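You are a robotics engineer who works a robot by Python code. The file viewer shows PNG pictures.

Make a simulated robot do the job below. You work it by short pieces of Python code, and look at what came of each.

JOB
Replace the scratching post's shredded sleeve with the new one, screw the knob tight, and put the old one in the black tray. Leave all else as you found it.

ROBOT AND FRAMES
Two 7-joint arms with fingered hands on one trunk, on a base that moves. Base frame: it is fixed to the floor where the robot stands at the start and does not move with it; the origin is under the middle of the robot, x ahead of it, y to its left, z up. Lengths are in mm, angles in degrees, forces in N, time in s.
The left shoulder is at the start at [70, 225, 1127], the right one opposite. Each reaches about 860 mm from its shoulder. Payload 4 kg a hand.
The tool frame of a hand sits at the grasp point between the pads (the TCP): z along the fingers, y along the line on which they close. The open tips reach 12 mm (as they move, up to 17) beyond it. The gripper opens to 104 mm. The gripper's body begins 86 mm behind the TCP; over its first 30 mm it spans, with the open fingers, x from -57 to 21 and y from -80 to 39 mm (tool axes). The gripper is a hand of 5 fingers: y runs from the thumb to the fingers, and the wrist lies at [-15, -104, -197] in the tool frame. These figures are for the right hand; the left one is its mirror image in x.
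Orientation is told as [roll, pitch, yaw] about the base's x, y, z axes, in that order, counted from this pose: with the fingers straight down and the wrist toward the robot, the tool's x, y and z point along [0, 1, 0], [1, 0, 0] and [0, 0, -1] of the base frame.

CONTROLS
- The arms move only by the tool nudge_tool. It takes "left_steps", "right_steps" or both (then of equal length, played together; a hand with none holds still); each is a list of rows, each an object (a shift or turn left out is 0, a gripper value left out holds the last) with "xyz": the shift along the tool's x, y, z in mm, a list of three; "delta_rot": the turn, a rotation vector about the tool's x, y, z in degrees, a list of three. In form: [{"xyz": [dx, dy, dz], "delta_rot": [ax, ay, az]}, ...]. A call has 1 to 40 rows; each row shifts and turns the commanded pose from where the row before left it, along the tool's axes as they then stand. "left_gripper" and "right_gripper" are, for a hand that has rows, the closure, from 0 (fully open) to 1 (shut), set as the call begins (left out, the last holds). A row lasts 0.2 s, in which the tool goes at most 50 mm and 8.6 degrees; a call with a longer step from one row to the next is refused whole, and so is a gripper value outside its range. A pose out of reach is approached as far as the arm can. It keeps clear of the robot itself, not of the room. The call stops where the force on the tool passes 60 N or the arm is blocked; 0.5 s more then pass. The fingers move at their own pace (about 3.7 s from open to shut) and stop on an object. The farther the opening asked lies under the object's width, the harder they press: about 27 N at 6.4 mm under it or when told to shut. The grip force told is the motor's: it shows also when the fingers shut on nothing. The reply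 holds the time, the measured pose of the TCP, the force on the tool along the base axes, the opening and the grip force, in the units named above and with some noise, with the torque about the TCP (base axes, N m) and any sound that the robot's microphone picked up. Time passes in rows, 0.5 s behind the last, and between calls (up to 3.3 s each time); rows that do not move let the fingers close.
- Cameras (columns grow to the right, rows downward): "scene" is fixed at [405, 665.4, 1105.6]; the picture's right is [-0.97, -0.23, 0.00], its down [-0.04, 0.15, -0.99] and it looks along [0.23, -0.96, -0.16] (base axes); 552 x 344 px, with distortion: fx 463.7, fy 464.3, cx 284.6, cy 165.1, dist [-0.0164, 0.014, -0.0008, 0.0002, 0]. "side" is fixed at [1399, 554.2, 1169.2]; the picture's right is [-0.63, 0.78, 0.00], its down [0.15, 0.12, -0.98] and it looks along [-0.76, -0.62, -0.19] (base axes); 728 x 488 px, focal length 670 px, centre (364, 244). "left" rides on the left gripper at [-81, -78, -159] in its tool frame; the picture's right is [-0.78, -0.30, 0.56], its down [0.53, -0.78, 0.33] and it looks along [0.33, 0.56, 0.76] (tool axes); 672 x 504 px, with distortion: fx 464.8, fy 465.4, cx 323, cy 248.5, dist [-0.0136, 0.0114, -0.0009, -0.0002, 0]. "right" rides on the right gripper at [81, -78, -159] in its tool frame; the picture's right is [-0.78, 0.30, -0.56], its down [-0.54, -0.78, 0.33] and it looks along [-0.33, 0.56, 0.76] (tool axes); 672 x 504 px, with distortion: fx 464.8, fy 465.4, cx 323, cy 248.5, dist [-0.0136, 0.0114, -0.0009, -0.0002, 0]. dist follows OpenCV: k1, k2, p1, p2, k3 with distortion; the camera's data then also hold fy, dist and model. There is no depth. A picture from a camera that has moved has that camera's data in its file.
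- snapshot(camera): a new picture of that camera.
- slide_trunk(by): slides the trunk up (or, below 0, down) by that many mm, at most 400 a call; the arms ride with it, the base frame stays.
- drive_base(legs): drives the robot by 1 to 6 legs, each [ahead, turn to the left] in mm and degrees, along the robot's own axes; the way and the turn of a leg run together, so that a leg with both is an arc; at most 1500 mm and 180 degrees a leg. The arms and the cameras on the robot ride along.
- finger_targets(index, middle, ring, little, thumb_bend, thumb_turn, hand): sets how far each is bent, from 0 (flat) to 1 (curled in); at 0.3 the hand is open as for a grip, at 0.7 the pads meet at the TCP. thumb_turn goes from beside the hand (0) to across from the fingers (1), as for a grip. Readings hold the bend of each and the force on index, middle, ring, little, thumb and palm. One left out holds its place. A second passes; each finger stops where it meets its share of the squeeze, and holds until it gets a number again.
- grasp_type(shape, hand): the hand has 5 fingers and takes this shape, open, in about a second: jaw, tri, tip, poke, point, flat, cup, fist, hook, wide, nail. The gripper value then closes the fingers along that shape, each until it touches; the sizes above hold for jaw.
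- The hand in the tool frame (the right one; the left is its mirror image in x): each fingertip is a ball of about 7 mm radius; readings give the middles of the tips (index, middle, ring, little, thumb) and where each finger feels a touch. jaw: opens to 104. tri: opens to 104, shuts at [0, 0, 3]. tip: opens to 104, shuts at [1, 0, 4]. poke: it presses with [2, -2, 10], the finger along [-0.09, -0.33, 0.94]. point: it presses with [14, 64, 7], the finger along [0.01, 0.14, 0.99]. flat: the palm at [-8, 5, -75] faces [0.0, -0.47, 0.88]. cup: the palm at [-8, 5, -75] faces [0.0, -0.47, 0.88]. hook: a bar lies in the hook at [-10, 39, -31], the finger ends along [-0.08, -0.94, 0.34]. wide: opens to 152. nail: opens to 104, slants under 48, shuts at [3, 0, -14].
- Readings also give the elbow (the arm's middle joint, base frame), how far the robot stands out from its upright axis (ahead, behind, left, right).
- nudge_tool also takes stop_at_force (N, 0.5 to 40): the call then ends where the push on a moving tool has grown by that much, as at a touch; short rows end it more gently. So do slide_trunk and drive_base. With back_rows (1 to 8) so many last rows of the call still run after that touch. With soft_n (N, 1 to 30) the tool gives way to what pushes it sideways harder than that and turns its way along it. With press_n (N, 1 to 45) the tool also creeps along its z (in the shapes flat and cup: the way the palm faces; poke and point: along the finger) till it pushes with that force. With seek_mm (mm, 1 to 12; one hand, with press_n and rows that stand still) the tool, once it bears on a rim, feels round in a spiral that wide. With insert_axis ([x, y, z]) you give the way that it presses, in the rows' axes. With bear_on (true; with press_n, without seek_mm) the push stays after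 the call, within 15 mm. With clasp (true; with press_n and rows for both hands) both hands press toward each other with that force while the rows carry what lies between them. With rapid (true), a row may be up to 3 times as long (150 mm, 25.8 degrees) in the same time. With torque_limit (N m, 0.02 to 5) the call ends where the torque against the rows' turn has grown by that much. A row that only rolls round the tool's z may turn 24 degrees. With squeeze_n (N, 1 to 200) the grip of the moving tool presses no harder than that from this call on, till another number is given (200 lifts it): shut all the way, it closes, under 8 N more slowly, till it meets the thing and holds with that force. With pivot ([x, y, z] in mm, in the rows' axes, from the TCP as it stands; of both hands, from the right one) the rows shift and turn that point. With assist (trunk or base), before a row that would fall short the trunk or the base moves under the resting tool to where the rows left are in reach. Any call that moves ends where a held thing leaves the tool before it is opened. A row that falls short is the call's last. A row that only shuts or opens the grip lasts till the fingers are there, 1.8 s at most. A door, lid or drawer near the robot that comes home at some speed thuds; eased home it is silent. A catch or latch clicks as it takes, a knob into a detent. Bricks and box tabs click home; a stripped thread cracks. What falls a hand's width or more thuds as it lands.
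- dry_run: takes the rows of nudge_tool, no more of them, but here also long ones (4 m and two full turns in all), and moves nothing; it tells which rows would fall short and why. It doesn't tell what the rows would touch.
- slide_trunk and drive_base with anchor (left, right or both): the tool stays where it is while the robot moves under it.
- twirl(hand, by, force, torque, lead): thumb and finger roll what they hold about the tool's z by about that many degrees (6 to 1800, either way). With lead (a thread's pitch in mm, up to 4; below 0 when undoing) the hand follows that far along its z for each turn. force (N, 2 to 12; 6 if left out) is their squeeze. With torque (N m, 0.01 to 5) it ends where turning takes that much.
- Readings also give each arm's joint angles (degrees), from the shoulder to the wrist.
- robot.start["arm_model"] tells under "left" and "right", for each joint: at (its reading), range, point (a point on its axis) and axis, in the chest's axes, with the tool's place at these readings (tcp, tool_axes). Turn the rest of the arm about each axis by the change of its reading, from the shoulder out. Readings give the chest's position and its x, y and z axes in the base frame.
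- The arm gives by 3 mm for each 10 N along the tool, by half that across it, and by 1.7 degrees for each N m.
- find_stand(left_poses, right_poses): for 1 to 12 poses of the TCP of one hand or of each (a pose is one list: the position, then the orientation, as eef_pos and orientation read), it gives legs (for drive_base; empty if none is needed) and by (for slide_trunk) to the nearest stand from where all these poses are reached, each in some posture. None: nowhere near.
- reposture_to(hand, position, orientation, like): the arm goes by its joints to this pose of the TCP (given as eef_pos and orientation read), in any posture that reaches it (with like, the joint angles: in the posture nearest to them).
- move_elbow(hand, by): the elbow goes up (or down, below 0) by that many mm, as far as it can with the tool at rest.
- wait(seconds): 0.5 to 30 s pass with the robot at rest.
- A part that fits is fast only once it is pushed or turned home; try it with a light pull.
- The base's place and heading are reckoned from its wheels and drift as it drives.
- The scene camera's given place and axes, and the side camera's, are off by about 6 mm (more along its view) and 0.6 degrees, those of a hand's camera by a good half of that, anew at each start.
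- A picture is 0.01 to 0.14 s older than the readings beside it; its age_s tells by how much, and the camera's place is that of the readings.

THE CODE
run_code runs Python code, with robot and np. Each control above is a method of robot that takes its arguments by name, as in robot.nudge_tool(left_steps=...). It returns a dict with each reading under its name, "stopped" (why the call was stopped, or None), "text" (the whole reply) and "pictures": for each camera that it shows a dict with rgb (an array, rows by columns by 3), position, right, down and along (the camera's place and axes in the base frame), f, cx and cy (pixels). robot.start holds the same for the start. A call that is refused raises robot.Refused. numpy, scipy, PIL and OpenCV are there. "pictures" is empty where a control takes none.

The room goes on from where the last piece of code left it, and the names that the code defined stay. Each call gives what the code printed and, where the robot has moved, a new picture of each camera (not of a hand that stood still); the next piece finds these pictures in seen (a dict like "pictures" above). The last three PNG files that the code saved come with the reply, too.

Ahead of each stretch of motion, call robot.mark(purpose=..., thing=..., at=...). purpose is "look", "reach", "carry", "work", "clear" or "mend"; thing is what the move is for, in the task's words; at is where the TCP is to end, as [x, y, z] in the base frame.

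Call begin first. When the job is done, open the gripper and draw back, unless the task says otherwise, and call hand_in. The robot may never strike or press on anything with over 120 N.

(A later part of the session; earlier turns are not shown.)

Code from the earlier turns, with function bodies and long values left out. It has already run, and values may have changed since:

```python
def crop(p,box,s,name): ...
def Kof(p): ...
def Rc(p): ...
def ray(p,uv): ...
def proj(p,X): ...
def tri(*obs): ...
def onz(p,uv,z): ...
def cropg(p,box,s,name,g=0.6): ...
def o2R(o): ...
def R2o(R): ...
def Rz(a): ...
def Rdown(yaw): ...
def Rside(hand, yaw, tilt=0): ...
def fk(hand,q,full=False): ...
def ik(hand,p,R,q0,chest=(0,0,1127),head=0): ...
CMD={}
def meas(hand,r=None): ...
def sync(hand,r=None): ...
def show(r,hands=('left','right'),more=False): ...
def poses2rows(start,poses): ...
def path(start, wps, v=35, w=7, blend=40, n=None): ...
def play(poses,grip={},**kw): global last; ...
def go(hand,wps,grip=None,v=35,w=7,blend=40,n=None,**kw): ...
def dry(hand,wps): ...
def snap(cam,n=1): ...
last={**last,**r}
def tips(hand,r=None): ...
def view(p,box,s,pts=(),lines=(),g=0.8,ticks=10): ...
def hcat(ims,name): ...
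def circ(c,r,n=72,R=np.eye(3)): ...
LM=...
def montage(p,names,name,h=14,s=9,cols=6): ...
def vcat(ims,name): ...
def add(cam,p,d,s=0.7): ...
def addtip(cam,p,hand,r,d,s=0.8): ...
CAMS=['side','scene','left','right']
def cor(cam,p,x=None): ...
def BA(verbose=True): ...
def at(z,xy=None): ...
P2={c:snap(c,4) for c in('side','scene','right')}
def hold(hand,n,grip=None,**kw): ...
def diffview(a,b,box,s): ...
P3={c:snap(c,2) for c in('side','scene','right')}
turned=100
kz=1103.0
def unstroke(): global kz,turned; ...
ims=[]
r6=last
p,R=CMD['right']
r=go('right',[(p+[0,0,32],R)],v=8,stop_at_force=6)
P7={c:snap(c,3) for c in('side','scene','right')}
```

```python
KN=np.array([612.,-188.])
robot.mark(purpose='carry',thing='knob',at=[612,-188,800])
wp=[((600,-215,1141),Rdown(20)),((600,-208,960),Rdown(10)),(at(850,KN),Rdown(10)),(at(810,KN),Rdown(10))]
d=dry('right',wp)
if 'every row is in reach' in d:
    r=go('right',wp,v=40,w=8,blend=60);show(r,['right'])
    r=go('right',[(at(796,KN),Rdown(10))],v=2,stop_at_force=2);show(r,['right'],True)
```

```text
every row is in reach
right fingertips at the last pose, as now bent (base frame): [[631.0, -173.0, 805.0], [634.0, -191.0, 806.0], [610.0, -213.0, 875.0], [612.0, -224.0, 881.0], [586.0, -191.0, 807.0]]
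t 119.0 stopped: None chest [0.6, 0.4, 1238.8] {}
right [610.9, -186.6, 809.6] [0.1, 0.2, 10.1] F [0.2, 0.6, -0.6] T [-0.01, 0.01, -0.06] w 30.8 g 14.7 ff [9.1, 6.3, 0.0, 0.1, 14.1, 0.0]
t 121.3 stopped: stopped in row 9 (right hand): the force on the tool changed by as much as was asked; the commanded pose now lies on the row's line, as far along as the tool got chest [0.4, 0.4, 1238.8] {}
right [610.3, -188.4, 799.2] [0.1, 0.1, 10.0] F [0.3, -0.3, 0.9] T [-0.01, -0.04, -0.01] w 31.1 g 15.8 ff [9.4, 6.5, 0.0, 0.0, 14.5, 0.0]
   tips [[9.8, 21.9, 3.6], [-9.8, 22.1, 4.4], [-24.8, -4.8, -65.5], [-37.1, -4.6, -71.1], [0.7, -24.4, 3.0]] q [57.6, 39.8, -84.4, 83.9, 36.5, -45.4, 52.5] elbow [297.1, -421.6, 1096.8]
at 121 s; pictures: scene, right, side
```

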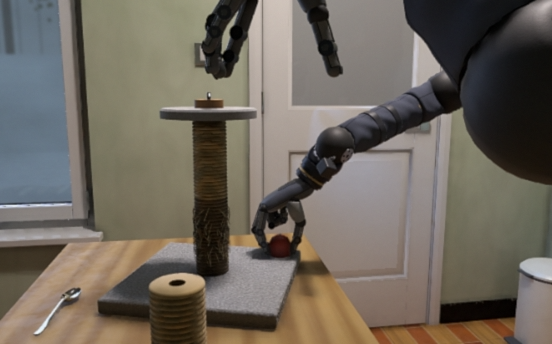

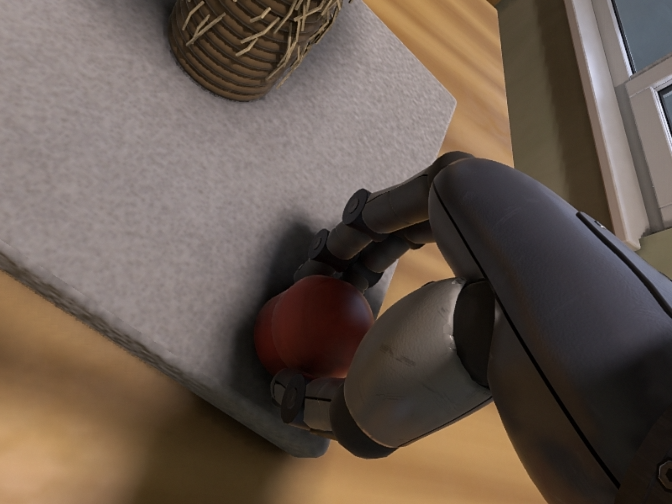

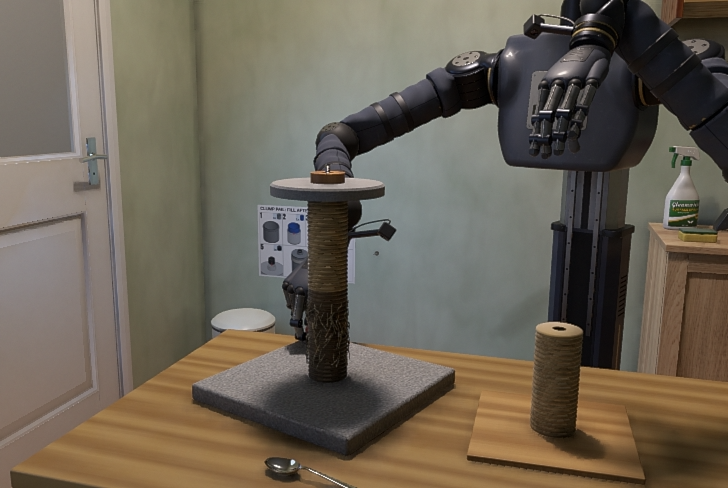

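```python
P8={c:snap(c,3) for c in('side','scene','right')};r8=last
print([robot.snapshot(camera='right')['pictures']['right']['position'] for _ in range(3)])
KNP=np.array([610.6,-187.6,799.3]);CMD['right']=(KNP.copy(),Rdown(10))
robot.mark(purpose='clear',thing='knob',at=[610,-188,850])
r=hold('right',1,0.5);show(r,['right'])
AX=np.array([706.2,-77.2])
robot.mark(purpose='reach',thing='disc on the scratching post',at=[706,-77,1083])
r=go('right',[(KNP+[0,0,60],Rdown(10)),((595,-210,960),Rdown(10)),((595,-210,1125),Rdown(10)),(at(1125),Rdown(15)),(at(1108),Rdown(15))],grip=0.38,v=42,blend=50);show(r,['right'],True)
P9={c:snap(c,3) for c in('side','scene','right')};r9=last
TP=tips('right');ln=[circ(at(1084.6),23.3),circ(at(1070.6),23.3),circ(at(1096.5),3,12)]
hcat([view(cor('side',P9['side']),(290,130,370,200),6,TP,ln),view(cor('scene',P9['scene']),(170,60,250,130),6,TP,ln),view(cor('right',P9['right']),(200,240,380,440),3,TP,ln,ticks=20)],'a.png')
```

```text
[array([ 520. , -121.2,  959.9]), array([ 520. , -121.2,  959.9]), array([ 520. , -121.2,  959.9])]
t 122.8 stopped: None chest [0.5, 0.4, 1238.8] {}
right [610.4, -188.3, 798.9] [0.1, 0.1, 10.0] F [0.3, 0.5, -0.8] T [0.01, -0.02, 0.01] w 52.0 g 0.0 ff [0.0, 0.1, 0.0, 0.0, 0.1, 0.1]
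t 126.3 stopped: None chest [0.5, -0.1, 1239.3] {}
right [708.1, -77.4, 1109.0] [-0.1, 0.0, 15.1] F [-0.1, 0.3, 0.9] T [0.0, -0.02, -0.02] w 64.1 g 0.1 ff [0.0, 0.0, 0.1, 0.0, 0.0, 0.1]
   tips [[9.1, 39.5, 4.6], [-8.5, 38.8, 3.2], [-24.9, -6.5, -55.6], [-37.1, -8.1, -62.7], [0.3, -39.8, 2.4]] q [88.6, 20.4, -74.4, 67.5, 63.7, -71.5, 31.8] elbow [385.0, -322.7, 1239.9]
at 126 s; pictures: scene, right, side, a.png
```

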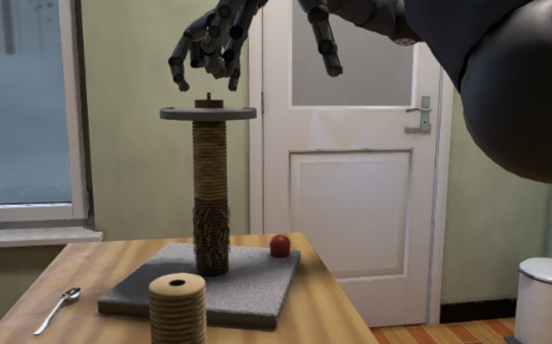

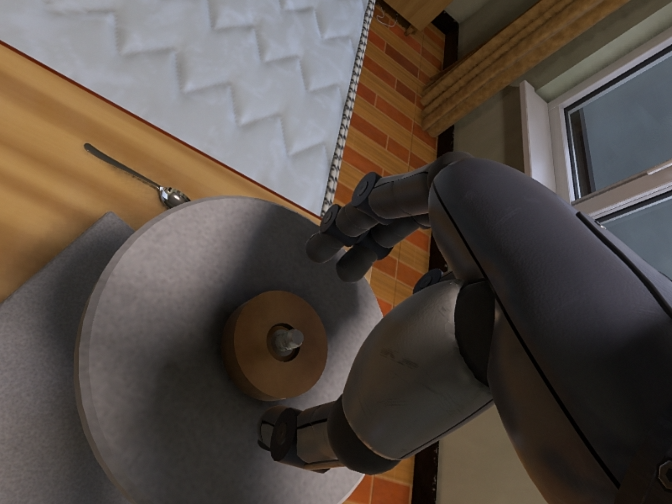

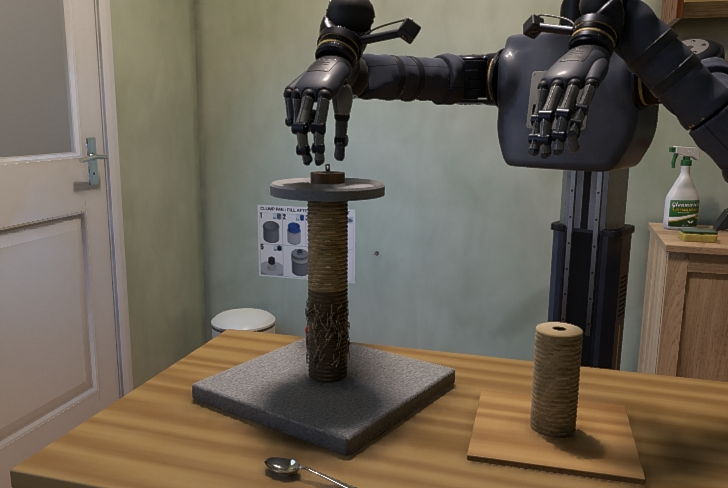

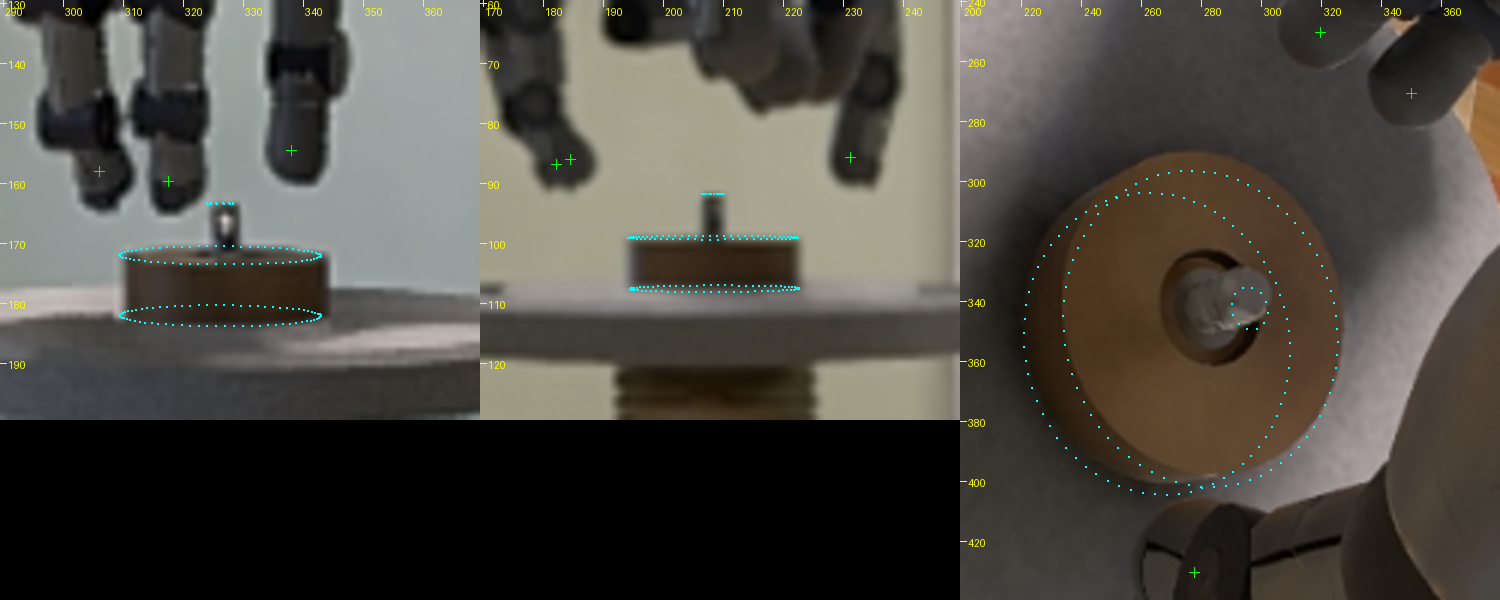

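```python
r=go('right',[(at(1082.3),Rdown(15))],v=6,stop_at_force=4);show(r,['right'])
r=hold('right',1,1.0,squeeze_n=22);show(r,['right'],True);print(r.get('right_touch'))
P10={c:snap(c,3) for c in('side','scene','right')};r10=last
hcat([view(P10['side'],(290,130,370,200),6),view(P10['scene'],(170,60,250,130),6),view(P10['right'],(200,240,380,440),3,ticks=20)],'a.png')
```

```text
t 128.0 stopped: None chest [0.5, 0.4, 1239.3] {}
right [707.0, -78.0, 1082.9] [-0.1, 0.0, 15.0] F [0.0, 0.1, 0.3] T [0.0, -0.04, -0.04] w 64.1 g 0.1 ff [0.1, 0.6, 0.0, 0.0, 0.1, 0.1]
t 130.1 stopped: None chest [0.4, 0.5, 1239.3] {}
right [707.0, -78.0, 1083.2] [-0.1, 0.0, 15.0] F [1.9, -0.1, 1.9] T [0.0, 0.01, -0.02] w 36.3 g 15.0 ff [11.1, 7.8, 0.1, 0.0, 16.9, 0.1]
   tips [[8.8, 25.5, 4.1], [-8.5, 24.4, 2.9], [-24.2, -9.1, -61.5], [-36.0, -7.1, -65.6], [-0.1, -30.6, 4.3]] q [86.0, 20.9, -74.9, 68.5, 61.8, -69.5, 32.8] elbow [384.2, -325.4, 1221.7]
[[9.3, 21.0, 4.3], [-7.4, 20.5, 3.4], None, None, [-0.2, -25.5, 3.4]]
at 130 s; pictures: scene, right, side, a.png
```

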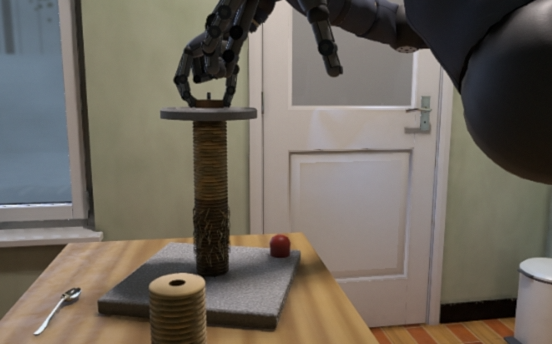

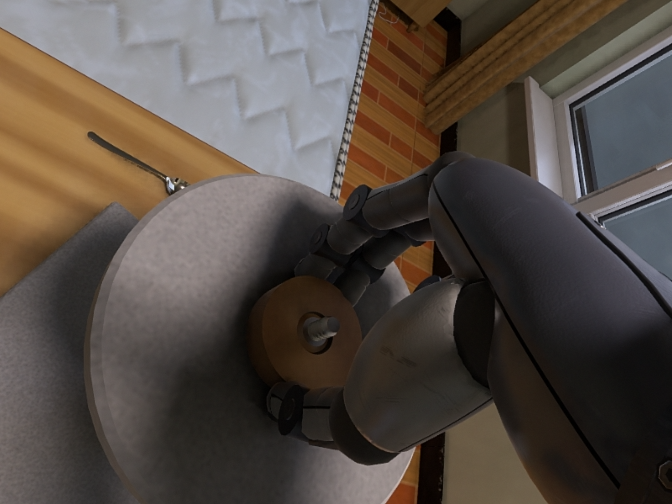

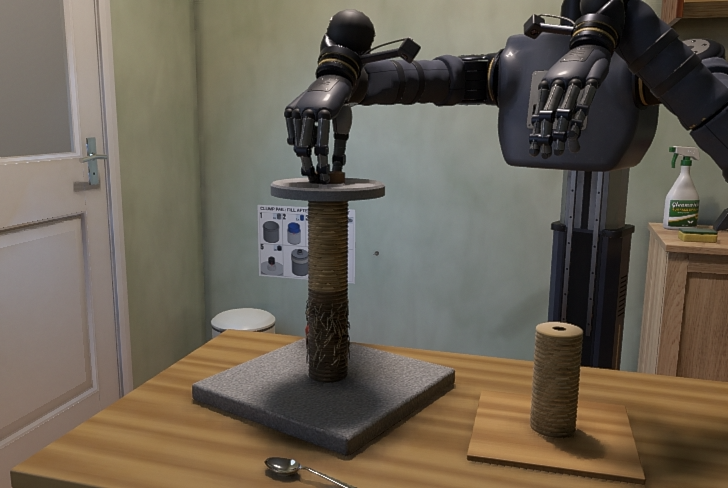

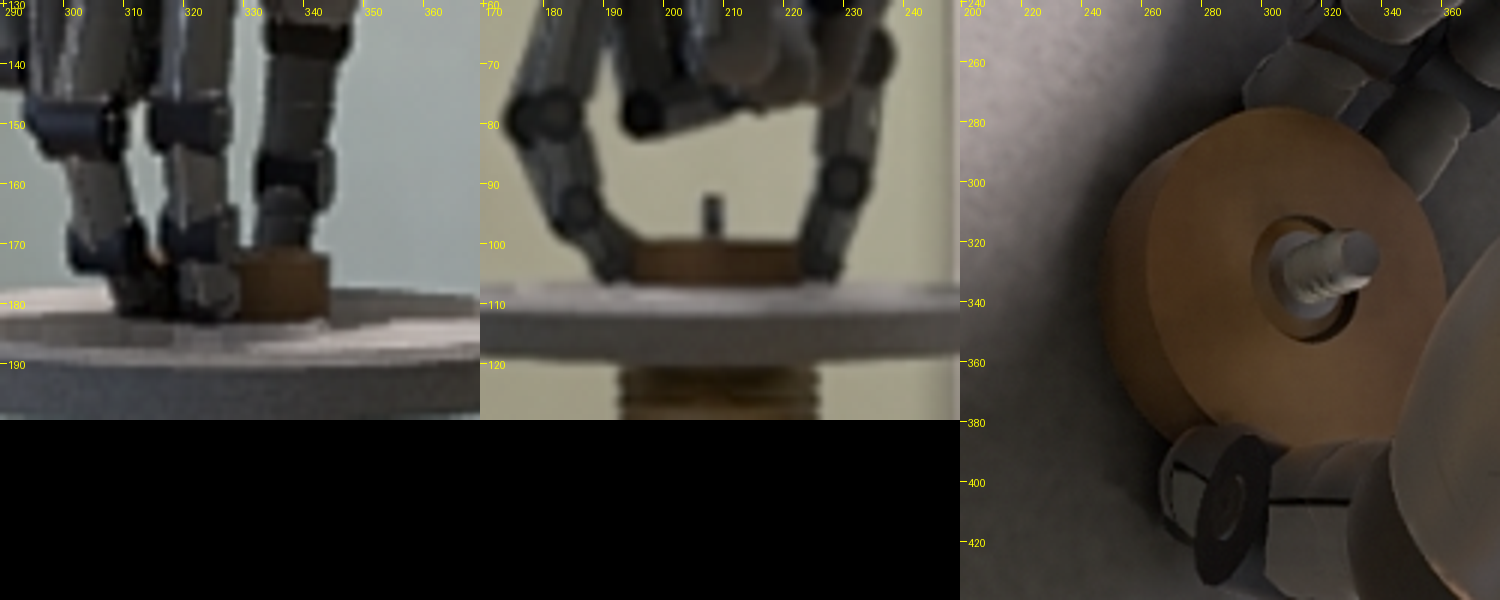

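```python
DS=np.array([662.,-320.])
robot.mark(purpose='carry',thing='disc on the scratching post',at=[662,-320,787])
r=go('right',[(at(1140),Rdown(15))],v=8,stop_at_force=8);show(r,['right'],True)
P11={c:snap(c,3) for c in('side','scene','right')};r11=last
hcat([view(P11['side'],(260,100,400,220),5),view(P11['scene'],(150,30,270,140),5)],'a.png')
```

```text
t 133.0 stopped: None chest [-0.4, -0.1, 1237.4] {}
right [708.5, -76.8, 1140.8] [-0.1, 0.0, 15.1] F [-0.1, 0.1, -1.5] T [0.0, -0.01, 0.01] w 34.7 g 21.7 ff [11.7, 8.9, 0.1, 0.1, 21.3, 0.0]
   tips [[8.8, 25.5, 4.1], [-9.7, 24.1, 4.1], [-25.1, -4.2, -66.2], [-37.6, -5.9, -70.9], [-1.3, -29.2, 3.0]] q [91.8, 19.6, -73.7, 65.8, 65.8, -74.0, 30.6] elbow [387.0, -317.8, 1255.7]
at 133 s; pictures: scene, right, side, a.png
```

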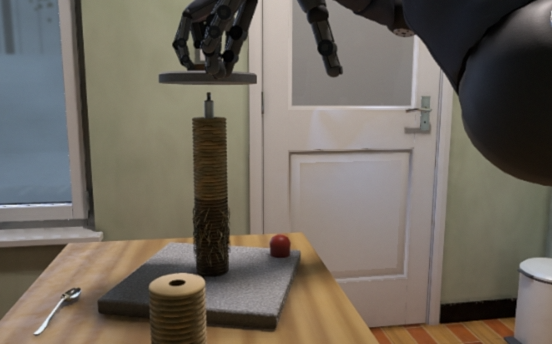

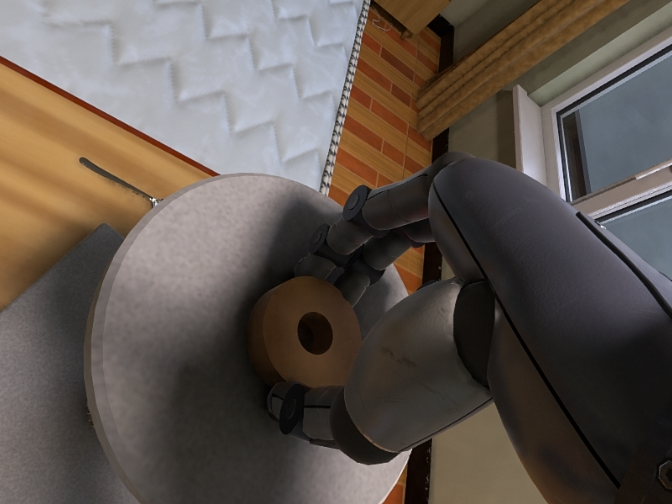

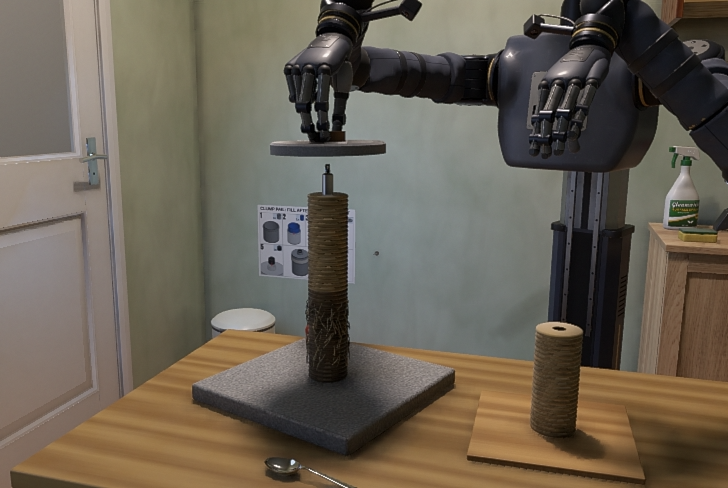

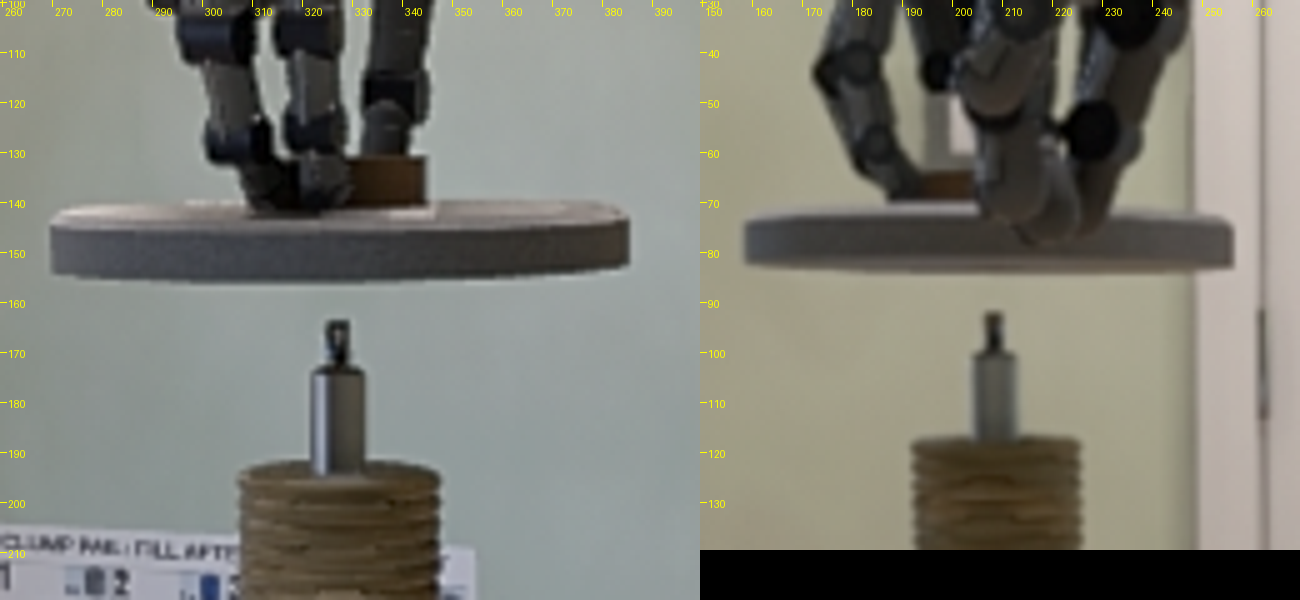

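```python
wp=[((668,-290,1135),Rdown(15)),(at(900,DS),Rdown(15)),(at(803,DS),Rdown(15))]
d=dry('right',wp)
if 'every row is in reach' in d:
    r=go('right',wp,v=38,blend=70);show(r,['right'])
    p=snap('side',2);q=snap('scene',2)
    r=go('right',[(at(783,DS),Rdown(15))],v=2.5,stop_at_force=2.5);show(r,['right'],True)
P12={c:snap(c,3) for c in('side','scene','right')};r12=last
hcat([view(P12['side'],(190,290,330,400),5),view(P12['scene'],(200,190,330,290),5)],'a.png')
```

```text
every row is in reach
right fingertips at the last pose, as now bent (base frame): [[684.0, -304.0, 799.0], [688.0, -323.0, 799.0], [665.0, -345.0, 868.0], [666.0, -357.0, 874.0], [634.0, -328.0, 801.0]]
t 136.9 stopped: None chest [0.3, 0.3, 1239.7] {}
right [663.2, -319.8, 802.2] [0.0, 0.1, 15.0] F [-0.6, 0.0, -1.6] T [-0.01, 0.01, -0.01] w 34.3 g 22.4 ff [12.0, 9.8, 0.1, 0.0, 21.9, 0.0]
t 139.2 stopped: stopped in row 9 (right hand): the force on the tool changed by as much as was asked; the commanded pose now lies on the row's line, as far along as the tool got chest [0.2, 0.4, 1240.2] {}
right [661.7, -318.1, 787.7] [-0.1, 0.2, 15.0] F [-0.3, 0.8, -1.3] T [-0.01, 0.03, 0.02] w 34.3 g 22.0 ff [12.0, 10.1, 0.0, 0.1, 22.2, 0.0]
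   tips [[9.5, 23.8, 3.5], [-9.4, 23.3, 4.5], [-25.1, -4.2, -66.2], [-37.6, -5.9, -70.9], [-0.8, -29.9, 2.5]] q [56.2, 42.4, -76.5, 60.7, 69.2, -32.7, 5.8] elbow [286.7, -432.8, 1098.6]
at 139 s; pictures: scene, right, side, a.png
```

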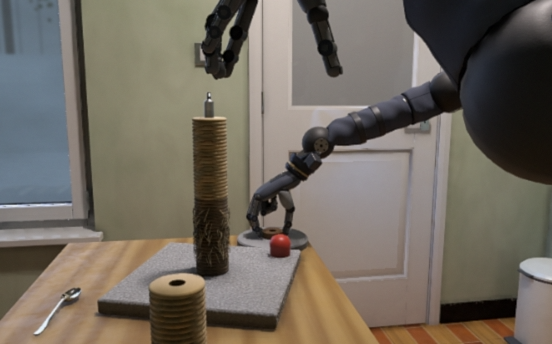

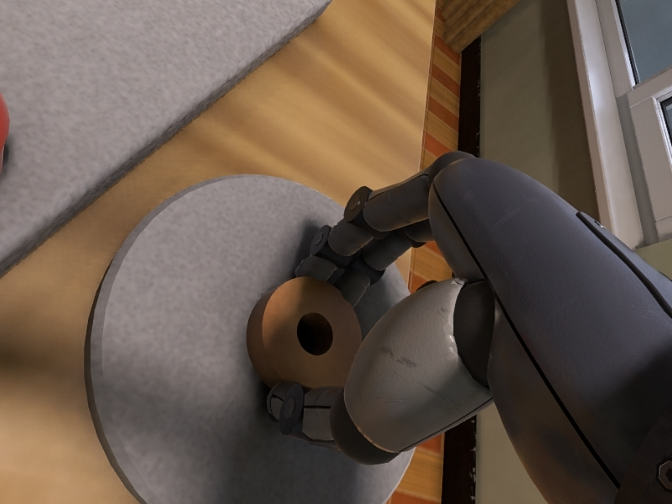

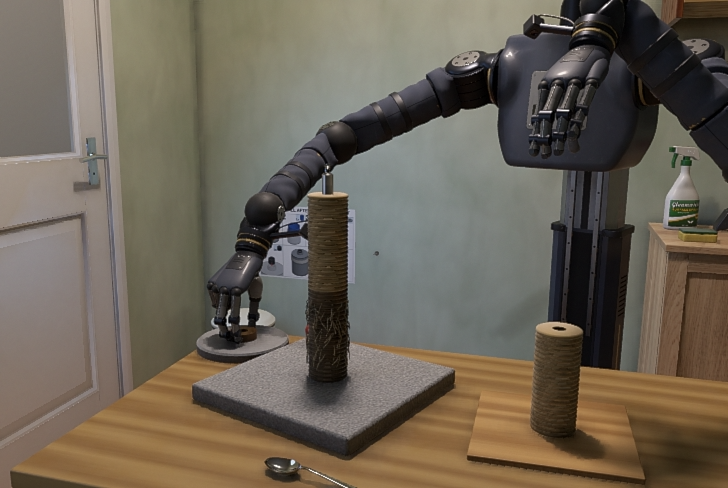

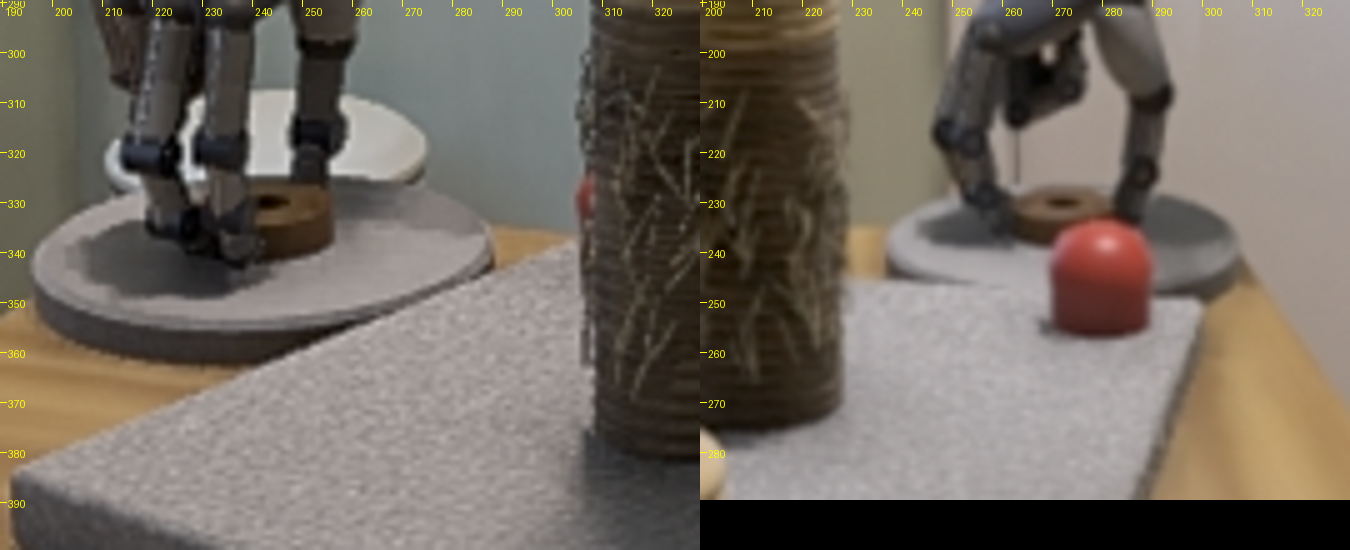

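```python
def trace(hand,wps,start=None,q=None,chest=None,head=0,every=4):
    start=start or CMD[hand];q=np.array(last[hand+'_joint angles'] if q is None else q,float);chest=last['chest position'] if chest is None else chest
    ps=path(start,wps,v=45,w=8.5)
    for i,(p,R) in enumerate(ps):
        q,e=ik(hand,p,R,q,chest,head)
        if i%every==0 or i==len(ps)-1 or e>2:
            J=fk(hand,q,True)[2]@Rz(head).T+np.array(chest);print(i,p,'q',q.round(0),'elb',J[3].round(0),'wr',J[5].round(0),round(e,1))
    return q
sync('left')
YL=-50;RL=Rside('left',YL)
pre=at(895)-95*RL[:,2]
wl=[(pre+[-15,20,60],Rside('left',YL,10)),(pre,RL),(at(895),RL),(at(1225),RL)]
trace('left',wl);dry('left',wl)
wr=[(at(1100,DS),Rdown(25)),(at(1120),Rdown(45)),(at(1038),Rdown(45)),(at(1228),Rdown(45)),((540,-290,1200),Rdown(90))]
trace('right',wr);d=dry('right',wr)
```

```text
0 [ 528.4  172.6 1117.6] q [  56.   32.  -32.  119.   41. -113.   47.] elb [ 318.  389. 1094.] wr [ 421.  194. 1313.] 0.0
4 [ 564.3  117.1 1060.2] q [ 36.  27. -26. 121.  26. -87.  64.] elb [ 258.  367. 1008.] wr [ 417.  193. 1211.] 0.0
8 [603.5  56.6 997.5] q [ 15.  12. -23. 112.   4. -52.  81.] elb [173. 287. 932.] wr [ 416.  153. 1073.] 0.0
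12 [644.7  -3.5 907.4] q [  8. -12. -11.  78. -11.   0.  90.] elb [137. 154. 925.] wr [438.  81. 897.] 0.0
16 [706.2 -77.2 964.4] q [ 22. -21. -10.  64.  86.   4. -11.] elb [205. 104. 964.] wr [499.   7. 949.] 0.1
20 [ 706.2  -77.2 1138.1] q [ 37.  -6. -33.  86. 152.  38. -52.] elb [278. 178. 988.] wr [ 499.    7. 1123.] 0.0
23 [ 706.2  -77.2 1225. ] q [ 46.  -7. -32.  89. 161.  49. -58.] elb [ 315.  175. 1024.] wr [ 499.    7. 1210.] 0.0
left hand would fall short: row 2, 3, 4 (row 2: the arm would meet the robot's body; short by 19.0 mm and 3.0 degrees; another posture of the arm reaches the last pose; with assist the robot looks for a place from which the rows are in reach)
left fingertips at the last pose, as now bent (base frame): [[751.0, -43.0, 1232.0], [753.0, -43.0, 1215.0], [751.0, -39.0, 1198.0], [736.0, -27.0, 1183.0], [661.0, -117.0, 1226.0]]
0 [ 661.7 -318.2  802.4] q [ 57.  44. -76.  63.  69. -34.   6.] elb [ 285. -438. 1107.] wr [ 566. -360. 1000.] 0.0
4 [ 661.9 -319.2  964.2] q [ 70.  52. -73.  77.  76. -52.   3.] elb [ 277. -473. 1172.] wr [ 570. -370. 1162.] 0.0
8 [ 669.3 -280.  1103.3] q [ 84.  48. -69.  75.  83. -68.  -3.] elb [ 306. -456. 1223.] wr [ 584. -343. 1301.] 0.0
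12 [ 700.7 -107.5 1116.9] q [ 88.  25. -70.  62.  84. -69.  -8.] elb [ 378. -346. 1235.] wr [ 634. -189. 1314.] 0.0
16 [ 706.2  -77.2 1102.2] q [ 87.  20. -71.  58.  84. -67. -10.] elb [ 386. -322. 1230.] wr [ 643. -162. 1300.] 0.0
20 [ 675.1 -117.  1222.8] q [ 97.  24. -65.  56.  93. -82. -20.] elb [ 377. -340. 1286.] wr [ 625. -210. 1420.] 0.0
24 [ 567.  -255.4 1204.6] q [ 89.  46. -57.  72. 110. -98. -49.] elb [ 313. -448. 1248.] wr [ 569. -361. 1402.] 0.0
26 [ 540. -290. 1200.] q [  88.   50.  -55.   73.  114. -104.  -56.] elb [ 296. -466. 1242.] wr [ 555. -394. 1397.] 0.0
every row is in reach
right fingertips at the last pose, as now bent (base frame): [[531.0, -269.0, 1197.0], [549.0, -270.0, 1197.0], [565.0, -297.0, 1266.0], [577.0, -299.0, 1272.0], [541.0, -323.0, 1198.0]]
at 139 s; pictures: scene, side
```

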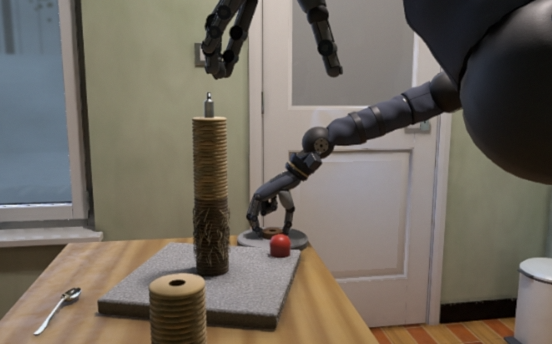

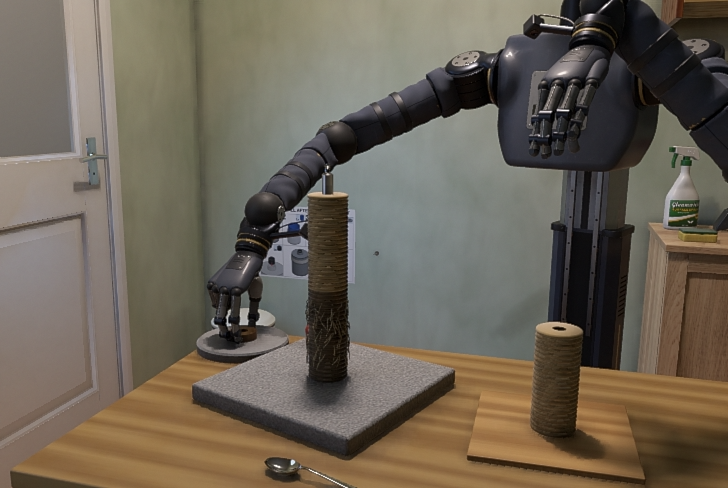

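```python
for YL in (-60,-70,-80):
  for tl in (0,):
    RL=Rside('left',YL,tl)
    pre=at(895)-95*RL[:,2]
    wl=[(pre+[-15,20,60],Rside('left',YL,10+tl)),(pre,RL),(at(895),RL),(at(1225),RL)]
    print('YL',YL,tl);trace('left',wl,every=3);dry('left',wl)
```

```text
YL -60 0
0 [ 529.   172.5 1117.2] q [  56.   32.  -32.  119.   41. -112.   47.] elb [ 317.  389. 1094.] wr [ 422.  195. 1312.] 0.0
3 [ 560.6  132.  1072.6] q [ 41.  29. -26. 119.  34. -93.  57.] elb [ 275.  376. 1029.] wr [ 430.  207. 1238.] 0.0
6 [ 596.1   86.3 1022.4] q [ 24.  20. -21. 114.  24. -65.  66.] elb [215. 334. 964.] wr [ 438.  199. 1133.] 0.0
9 [631.6  40.7 972.2] q [ 14.   7. -18.  99.  19. -34.  70.] elb [168. 260. 926.] wr [ 449.  163. 1015.] 0.0
12 [670.5 -15.4 895.6] q [ 21.   2. -28.  66.  25.   7.  76.] elb [202. 227. 937.] wr [481. 103. 881.] 0.0
15 [706.2 -77.2 957.1] q [ 26. -10. -21.  62.  20.  -1.  70.] elb [231. 161. 959.] wr [517.  41. 942.] 0.0
18 [ 706.2  -77.2 1091.1] q [ 28. -18. -11.  82.  10. -24.  70.] elb [234. 118. 974.] wr [ 517.   41. 1076.] 0.0
21 [ 706.2  -77.2 1210.1] q [ 38. -21. -11.  89.   2. -41.  79.] elb [ 275.  104. 1011.] wr [ 517.   41. 1195.] 0.0
22 [ 706.2  -77.2 1225. ] q [ 40. -21. -11.  89.   2. -43.  80.] elb [ 282.  104. 1017.] wr [ 517.   41. 1210.] 0.0
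every row is in reach
left fingertips at the last pose, as now bent (base frame): [[757.0, -51.0, 1232.0], [758.0, -52.0, 1215.0], [757.0, -48.0, 1198.0], [745.0, -33.0, 1183.0], [655.0, -109.0, 1226.0]]
YL -70 0
0 [ 529.6  172.7 1117.1] q [  56.   32.  -31.  118.   41. -112.   47.] elb [ 317.  389. 1094.] wr [ 424.  196. 1313.] 0.0
3 [ 565.7  133.4 1071.8] q [ 41.  29. -24. 116.  38. -91.  54.] elb [ 277.  376. 1032.] wr [ 443.  216. 1240.] 0.0
6 [ 606.3   89.1 1020.8] q [ 27.  21. -18. 108.  35. -64.  57.] elb [226. 336. 970.] wr [ 464.  220. 1133.] 0.0
9 [647.   44.9 969.8] q [ 19.  11. -17.  91.  44. -33.  51.] elb [196. 282. 940.] wr [ 486.  195. 1011.] 0.0
12 [683.6 -15.1 895.1] q [ 24.  -6.  -9.  57. 109. -24. -22.] elb [220. 190. 948.] wr [518. 135. 880.] 0.0
15 [706.2 -77.2 960.9] q [ 31.  -4. -25.  59. 102. -10.  -3.] elb [255. 192. 968.] wr [541.  72. 946.] 0.0
18 [ 706.2  -77.2 1092.9] q [ 31. -19.  -3.  79.  37. -33.  42.] elb [248. 116. 984.] wr [ 541.   72. 1078.] 0.0
21 [ 706.2  -77.2 1210.3] q [ 41. -21.  -4.  86.  23. -45.  60.] elb [ 286.  106. 1020.] wr [ 541.   72. 1195.] 0.0
22 [ 706.2  -77.2 1225. ] q [ 42. -21.  -4.  86.  21. -47.  62.] elb [ 292.  106. 1027.] wr [ 541.   72. 1210.] 0.0
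every row is in reach
left fingertips at the last pose, as now bent (base frame): [[760.0, -61.0, 1232.0], [762.0, -61.0, 1215.0], [761.0, -57.0, 1198.0], [752.0, -40.0, 1183.0], [650.0, -100.0, 1226.0]]
YL -80 0
0 [ 530.2  172.8 1117.1] q [  56.   32.  -31.  118.   42. -112.   47.] elb [ 318.  389. 1094.] wr [ 425.  196. 1313.] 0.0
3 [ 571.   134.2 1071.3] q [ 42.  28. -23. 113.  41. -91.  50.] elb [ 282.  375. 1035.] wr [ 457.  224. 1242.] 0.0
6 [ 617.    90.9 1019.7] q [ 30.  20. -17. 102.  45. -65.  47.] elb [241. 335. 979.] wr [ 493.  237. 1134.] 0.0
9 [662.9  47.5 968.2] q [ 25.   9. -12.  81.  65. -41.  28.] elb [227. 273. 953.] wr [ 528.  221. 1008.] 0.0
12 [695.3 -15.5 895. ] q [ 33.  -8.   5.  43.  96. -42. -22.] elb [263. 179. 976.] wr [558. 161. 880.] 0.0
15 [706.2 -77.2 963.2] q [ 34. -13.  -2.  52.  85. -34.  -5.] elb [265. 153. 984.] wr [569.  99. 948.] 0.0
18 [ 706.2  -77.2 1094.1] q [ 36. -13.  -5.  73.  55. -39.  33.] elb [275. 149. 992.] wr [ 569.   99. 1079.] 0.0
21 [ 706.2  -77.2 1210.5] q [ 45. -16.  -3.  80.  40. -49.  51.] elb [ 309.  136. 1030.] wr [ 569.   99. 1195.] 0.0
22 [ 706.2  -77.2 1225. ] q [ 47. -16.  -3.  80.  39. -50.  53.] elb [ 314.  134. 1036.] wr [ 569.   99. 1210.] 0.0
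every row is in reach
left fingertips at the last pose, as now bent (base frame): [[762.0, -71.0, 1232.0], [764.0, -72.0, 1215.0], [764.0, -67.0, 1198.0], [758.0, -49.0, 1183.0], [647.0, -90.0, 1226.0]]
at 139 s; pictures: scene, side
```

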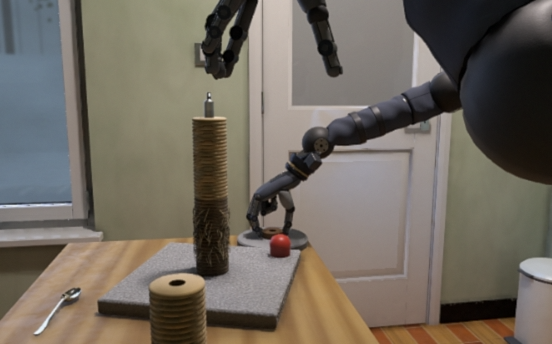

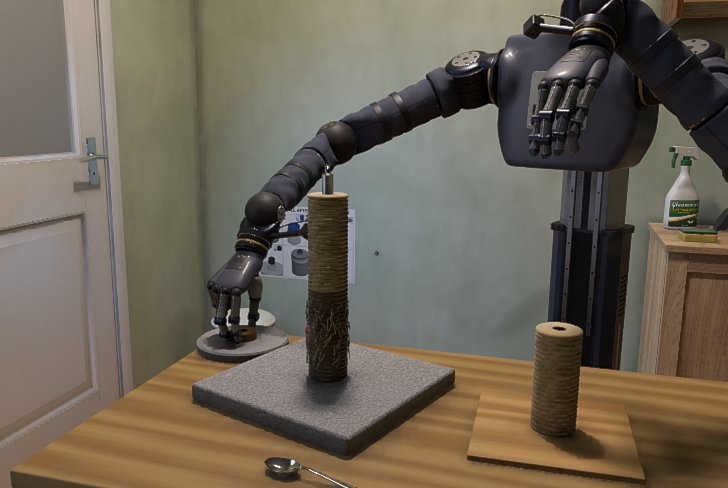

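```python
DSP=np.array([662.3,-319.0,787.5]);CMD['right']=(DSP.copy(),Rdown(15))
robot.mark(purpose='clear',thing='disc on the scratching post',at=[662,-319,830])
r=play({'right':[(DSP+[0,0,-.5],Rdown(15))]*4},{'right':0.42});show(r,['right'])
YL=-70;RL=Rside('left',YL);pre=at(895)-85*RL[:,2]
wl=[(pre+[-20,5,75],Rside('left',YL,12)),(pre,RL)]
wr=[(DSP+[0,0,80],Rdown(15)),((670,-250,1135),Rdown(35)),(at(1135),Rdown(45)),(at(1085),Rdown(45))]
pr=path(CMD['right'],wr,v=42,blend=50);pl=path(CMD['left'],wl,v=35,w=7.5)
n=max(len(pr),len(pl));pr=path(CMD['right'],wr,v=42,blend=50,n=n);pl=path(CMD['left'],wl,v=35,w=7.5,n=n)
robot.mark(purpose='reach',thing='upper sleeve',at=[706,-77,1039])
r=play({'right':pr,'left':pl},{'right':0.27,'left':0.1});show(r,more=True)
P13={c:snap(c,3) for c in CAMS};r13=last
ln=[circ(at(1054.5),27.5),circ(at(919),27.5),circ(at(783.3),27.5),circ(at(1096.5),3,12)]
hcat([view(cor('right',P13['right']),(150,220,400,470),3,tips('right'),ln,ticks=20),view(cor('left',P13['left']),(200,50,672,504),1.6,tips('left'),ln,ticks=50)],'a.png')
```

```text
t 140.9 stopped: None chest [-1.0, -0.2, 1239.6] {}
right [661.8, -318.2, 787.5] [0.0, 0.1, 15.0] F [0.2, 0.9, 1.0] T [0.0, -0.01, 0.0] w 61.4 g 0.1 ff [0.0, 0.1, 0.0, 0.0, 0.0, 0.0]
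t 144.6 stopped: None chest [-1.0, -0.1, 1240.5] {}
left [676.1, 2.4, 896.9] [-90.1, -0.1, 20.0] F [-0.8, -0.2, 0.3] T [0.0, 0.0, 0.02] w 91.7 g 0.1 ff [0.0, 0.0, 0.1, 0.1, 0.1, 0.1]
   tips [[-6.5, 53.7, 3.9], [10.8, 54.7, 4.4], [26.7, 54.7, -0.1], [42.7, 53.7, -17.7], [0.6, -54.3, 2.8]] q [38.9, 19.3, -65.0, 60.3, 60.4, 20.3, 76.4] elbow [276.1, 317.3, 999.3]
right [706.1, -77.1, 1085.9] [0.2, 0.0, 45.0] F [-0.4, -0.2, -0.2] T [-0.02, 0.0, 0.02] w 77.1 g 0.1 ff [0.0, 0.0, 0.0, 0.0, 0.1, 0.1]
   tips [[7.5, 44.1, 3.4], [-7.8, 45.1, 4.1], [-25.4, -6.9, -55.2], [-37.2, -8.5, -61.6], [-0.5, -45.2, 2.8]] q [85.0, 20.4, -70.1, 58.1, 82.7, -66.4, -10.4] elbow [386.7, -321.9, 1221.9]
at 145 s; pictures: scene, right, left, side, a.png
```

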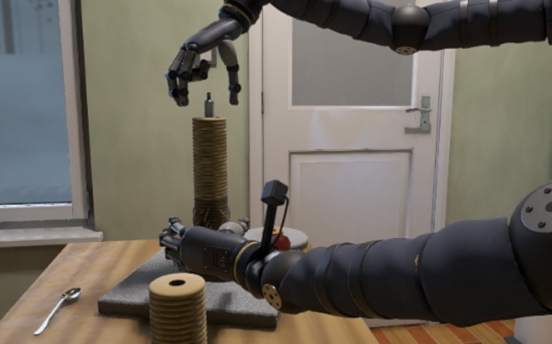

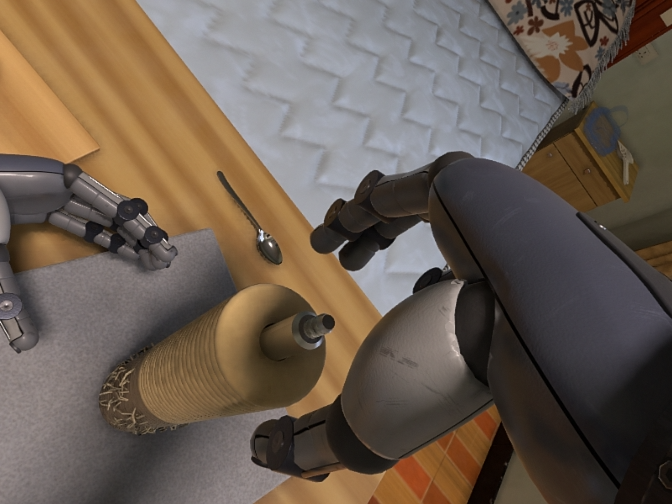

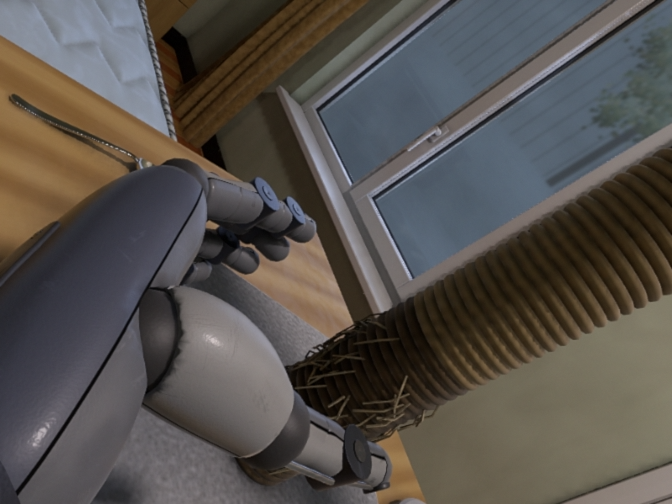

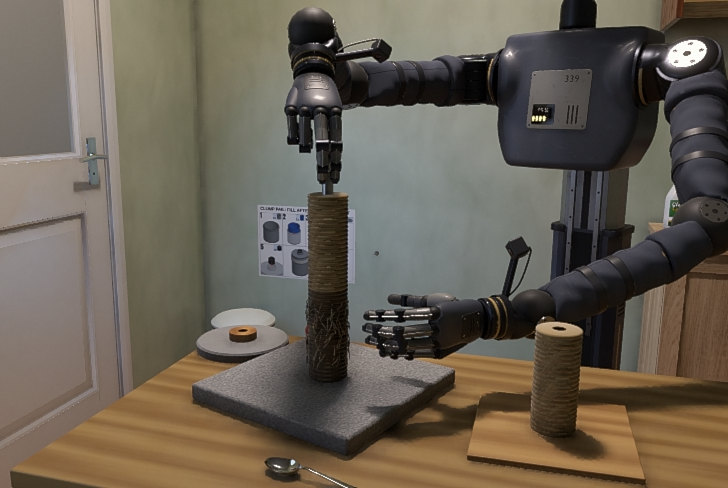

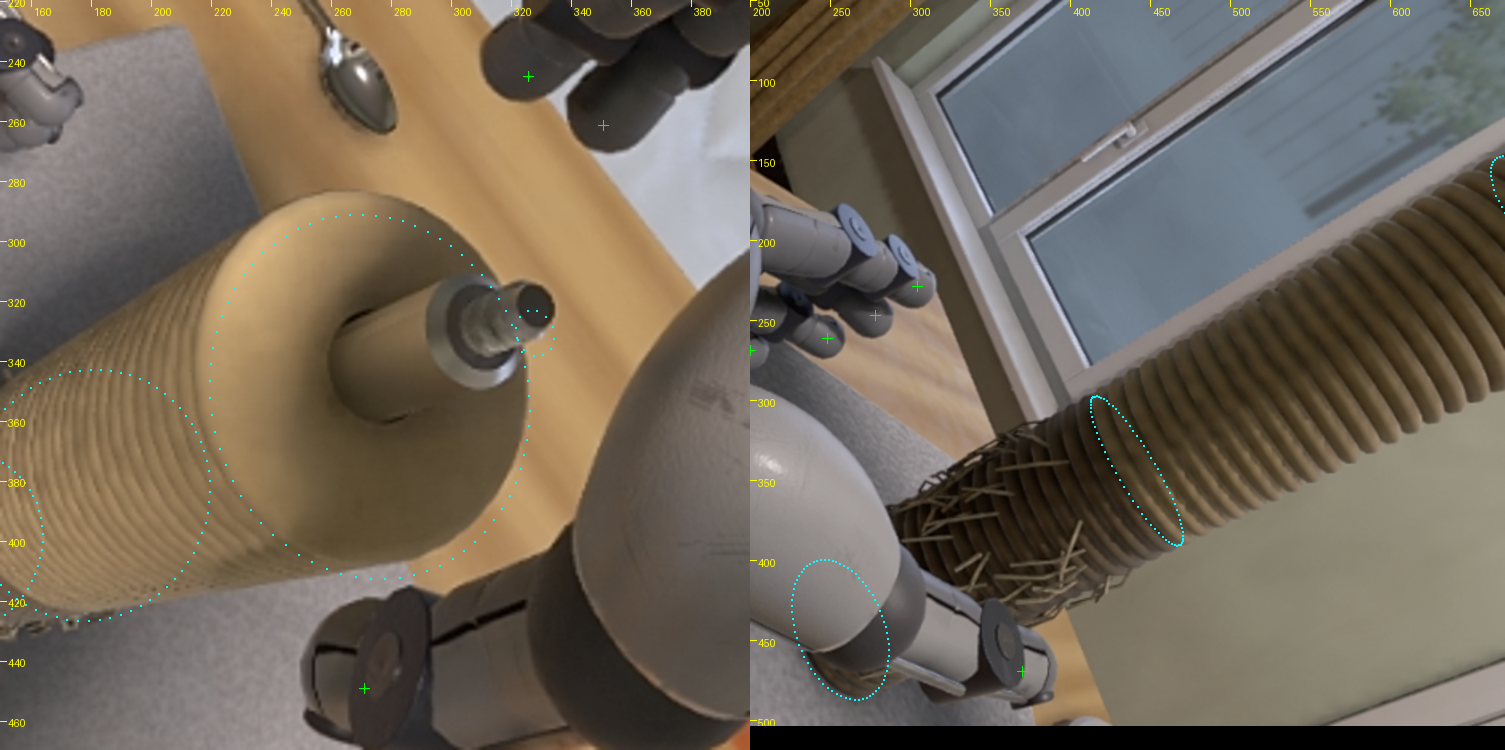

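```python
LM['stud']=np.array([705.7,-76,1096.5])
c=lambda P:cor('right',P['right'])
vcat([montage(c(P2),['t2'],None),montage(c(P3),['w1','new'],None),montage(c(P7),['w1','new','w4'],None),montage(c(P8),['bC','t2'],None)],'a.png')
vcat([montage(c(P9),['stud','bA'],None),montage(c(P10),['stud','bA'],None),montage(c(P13),['stud','bA','w1'],None)],'b.png')
TP=np.r_[tips('left'),tips('right')]
hcat([view(cor('side',P13['side']),(300,150,360,210),6,TP),view(cor('scene',P13['scene']),(165,70,250,130),6,TP),view(cor('side',P13['side']),(350,285,430,365),6,TP)],'c.png')
```

```text
at 145 s; pictures: a.png, b.png, c.png
```

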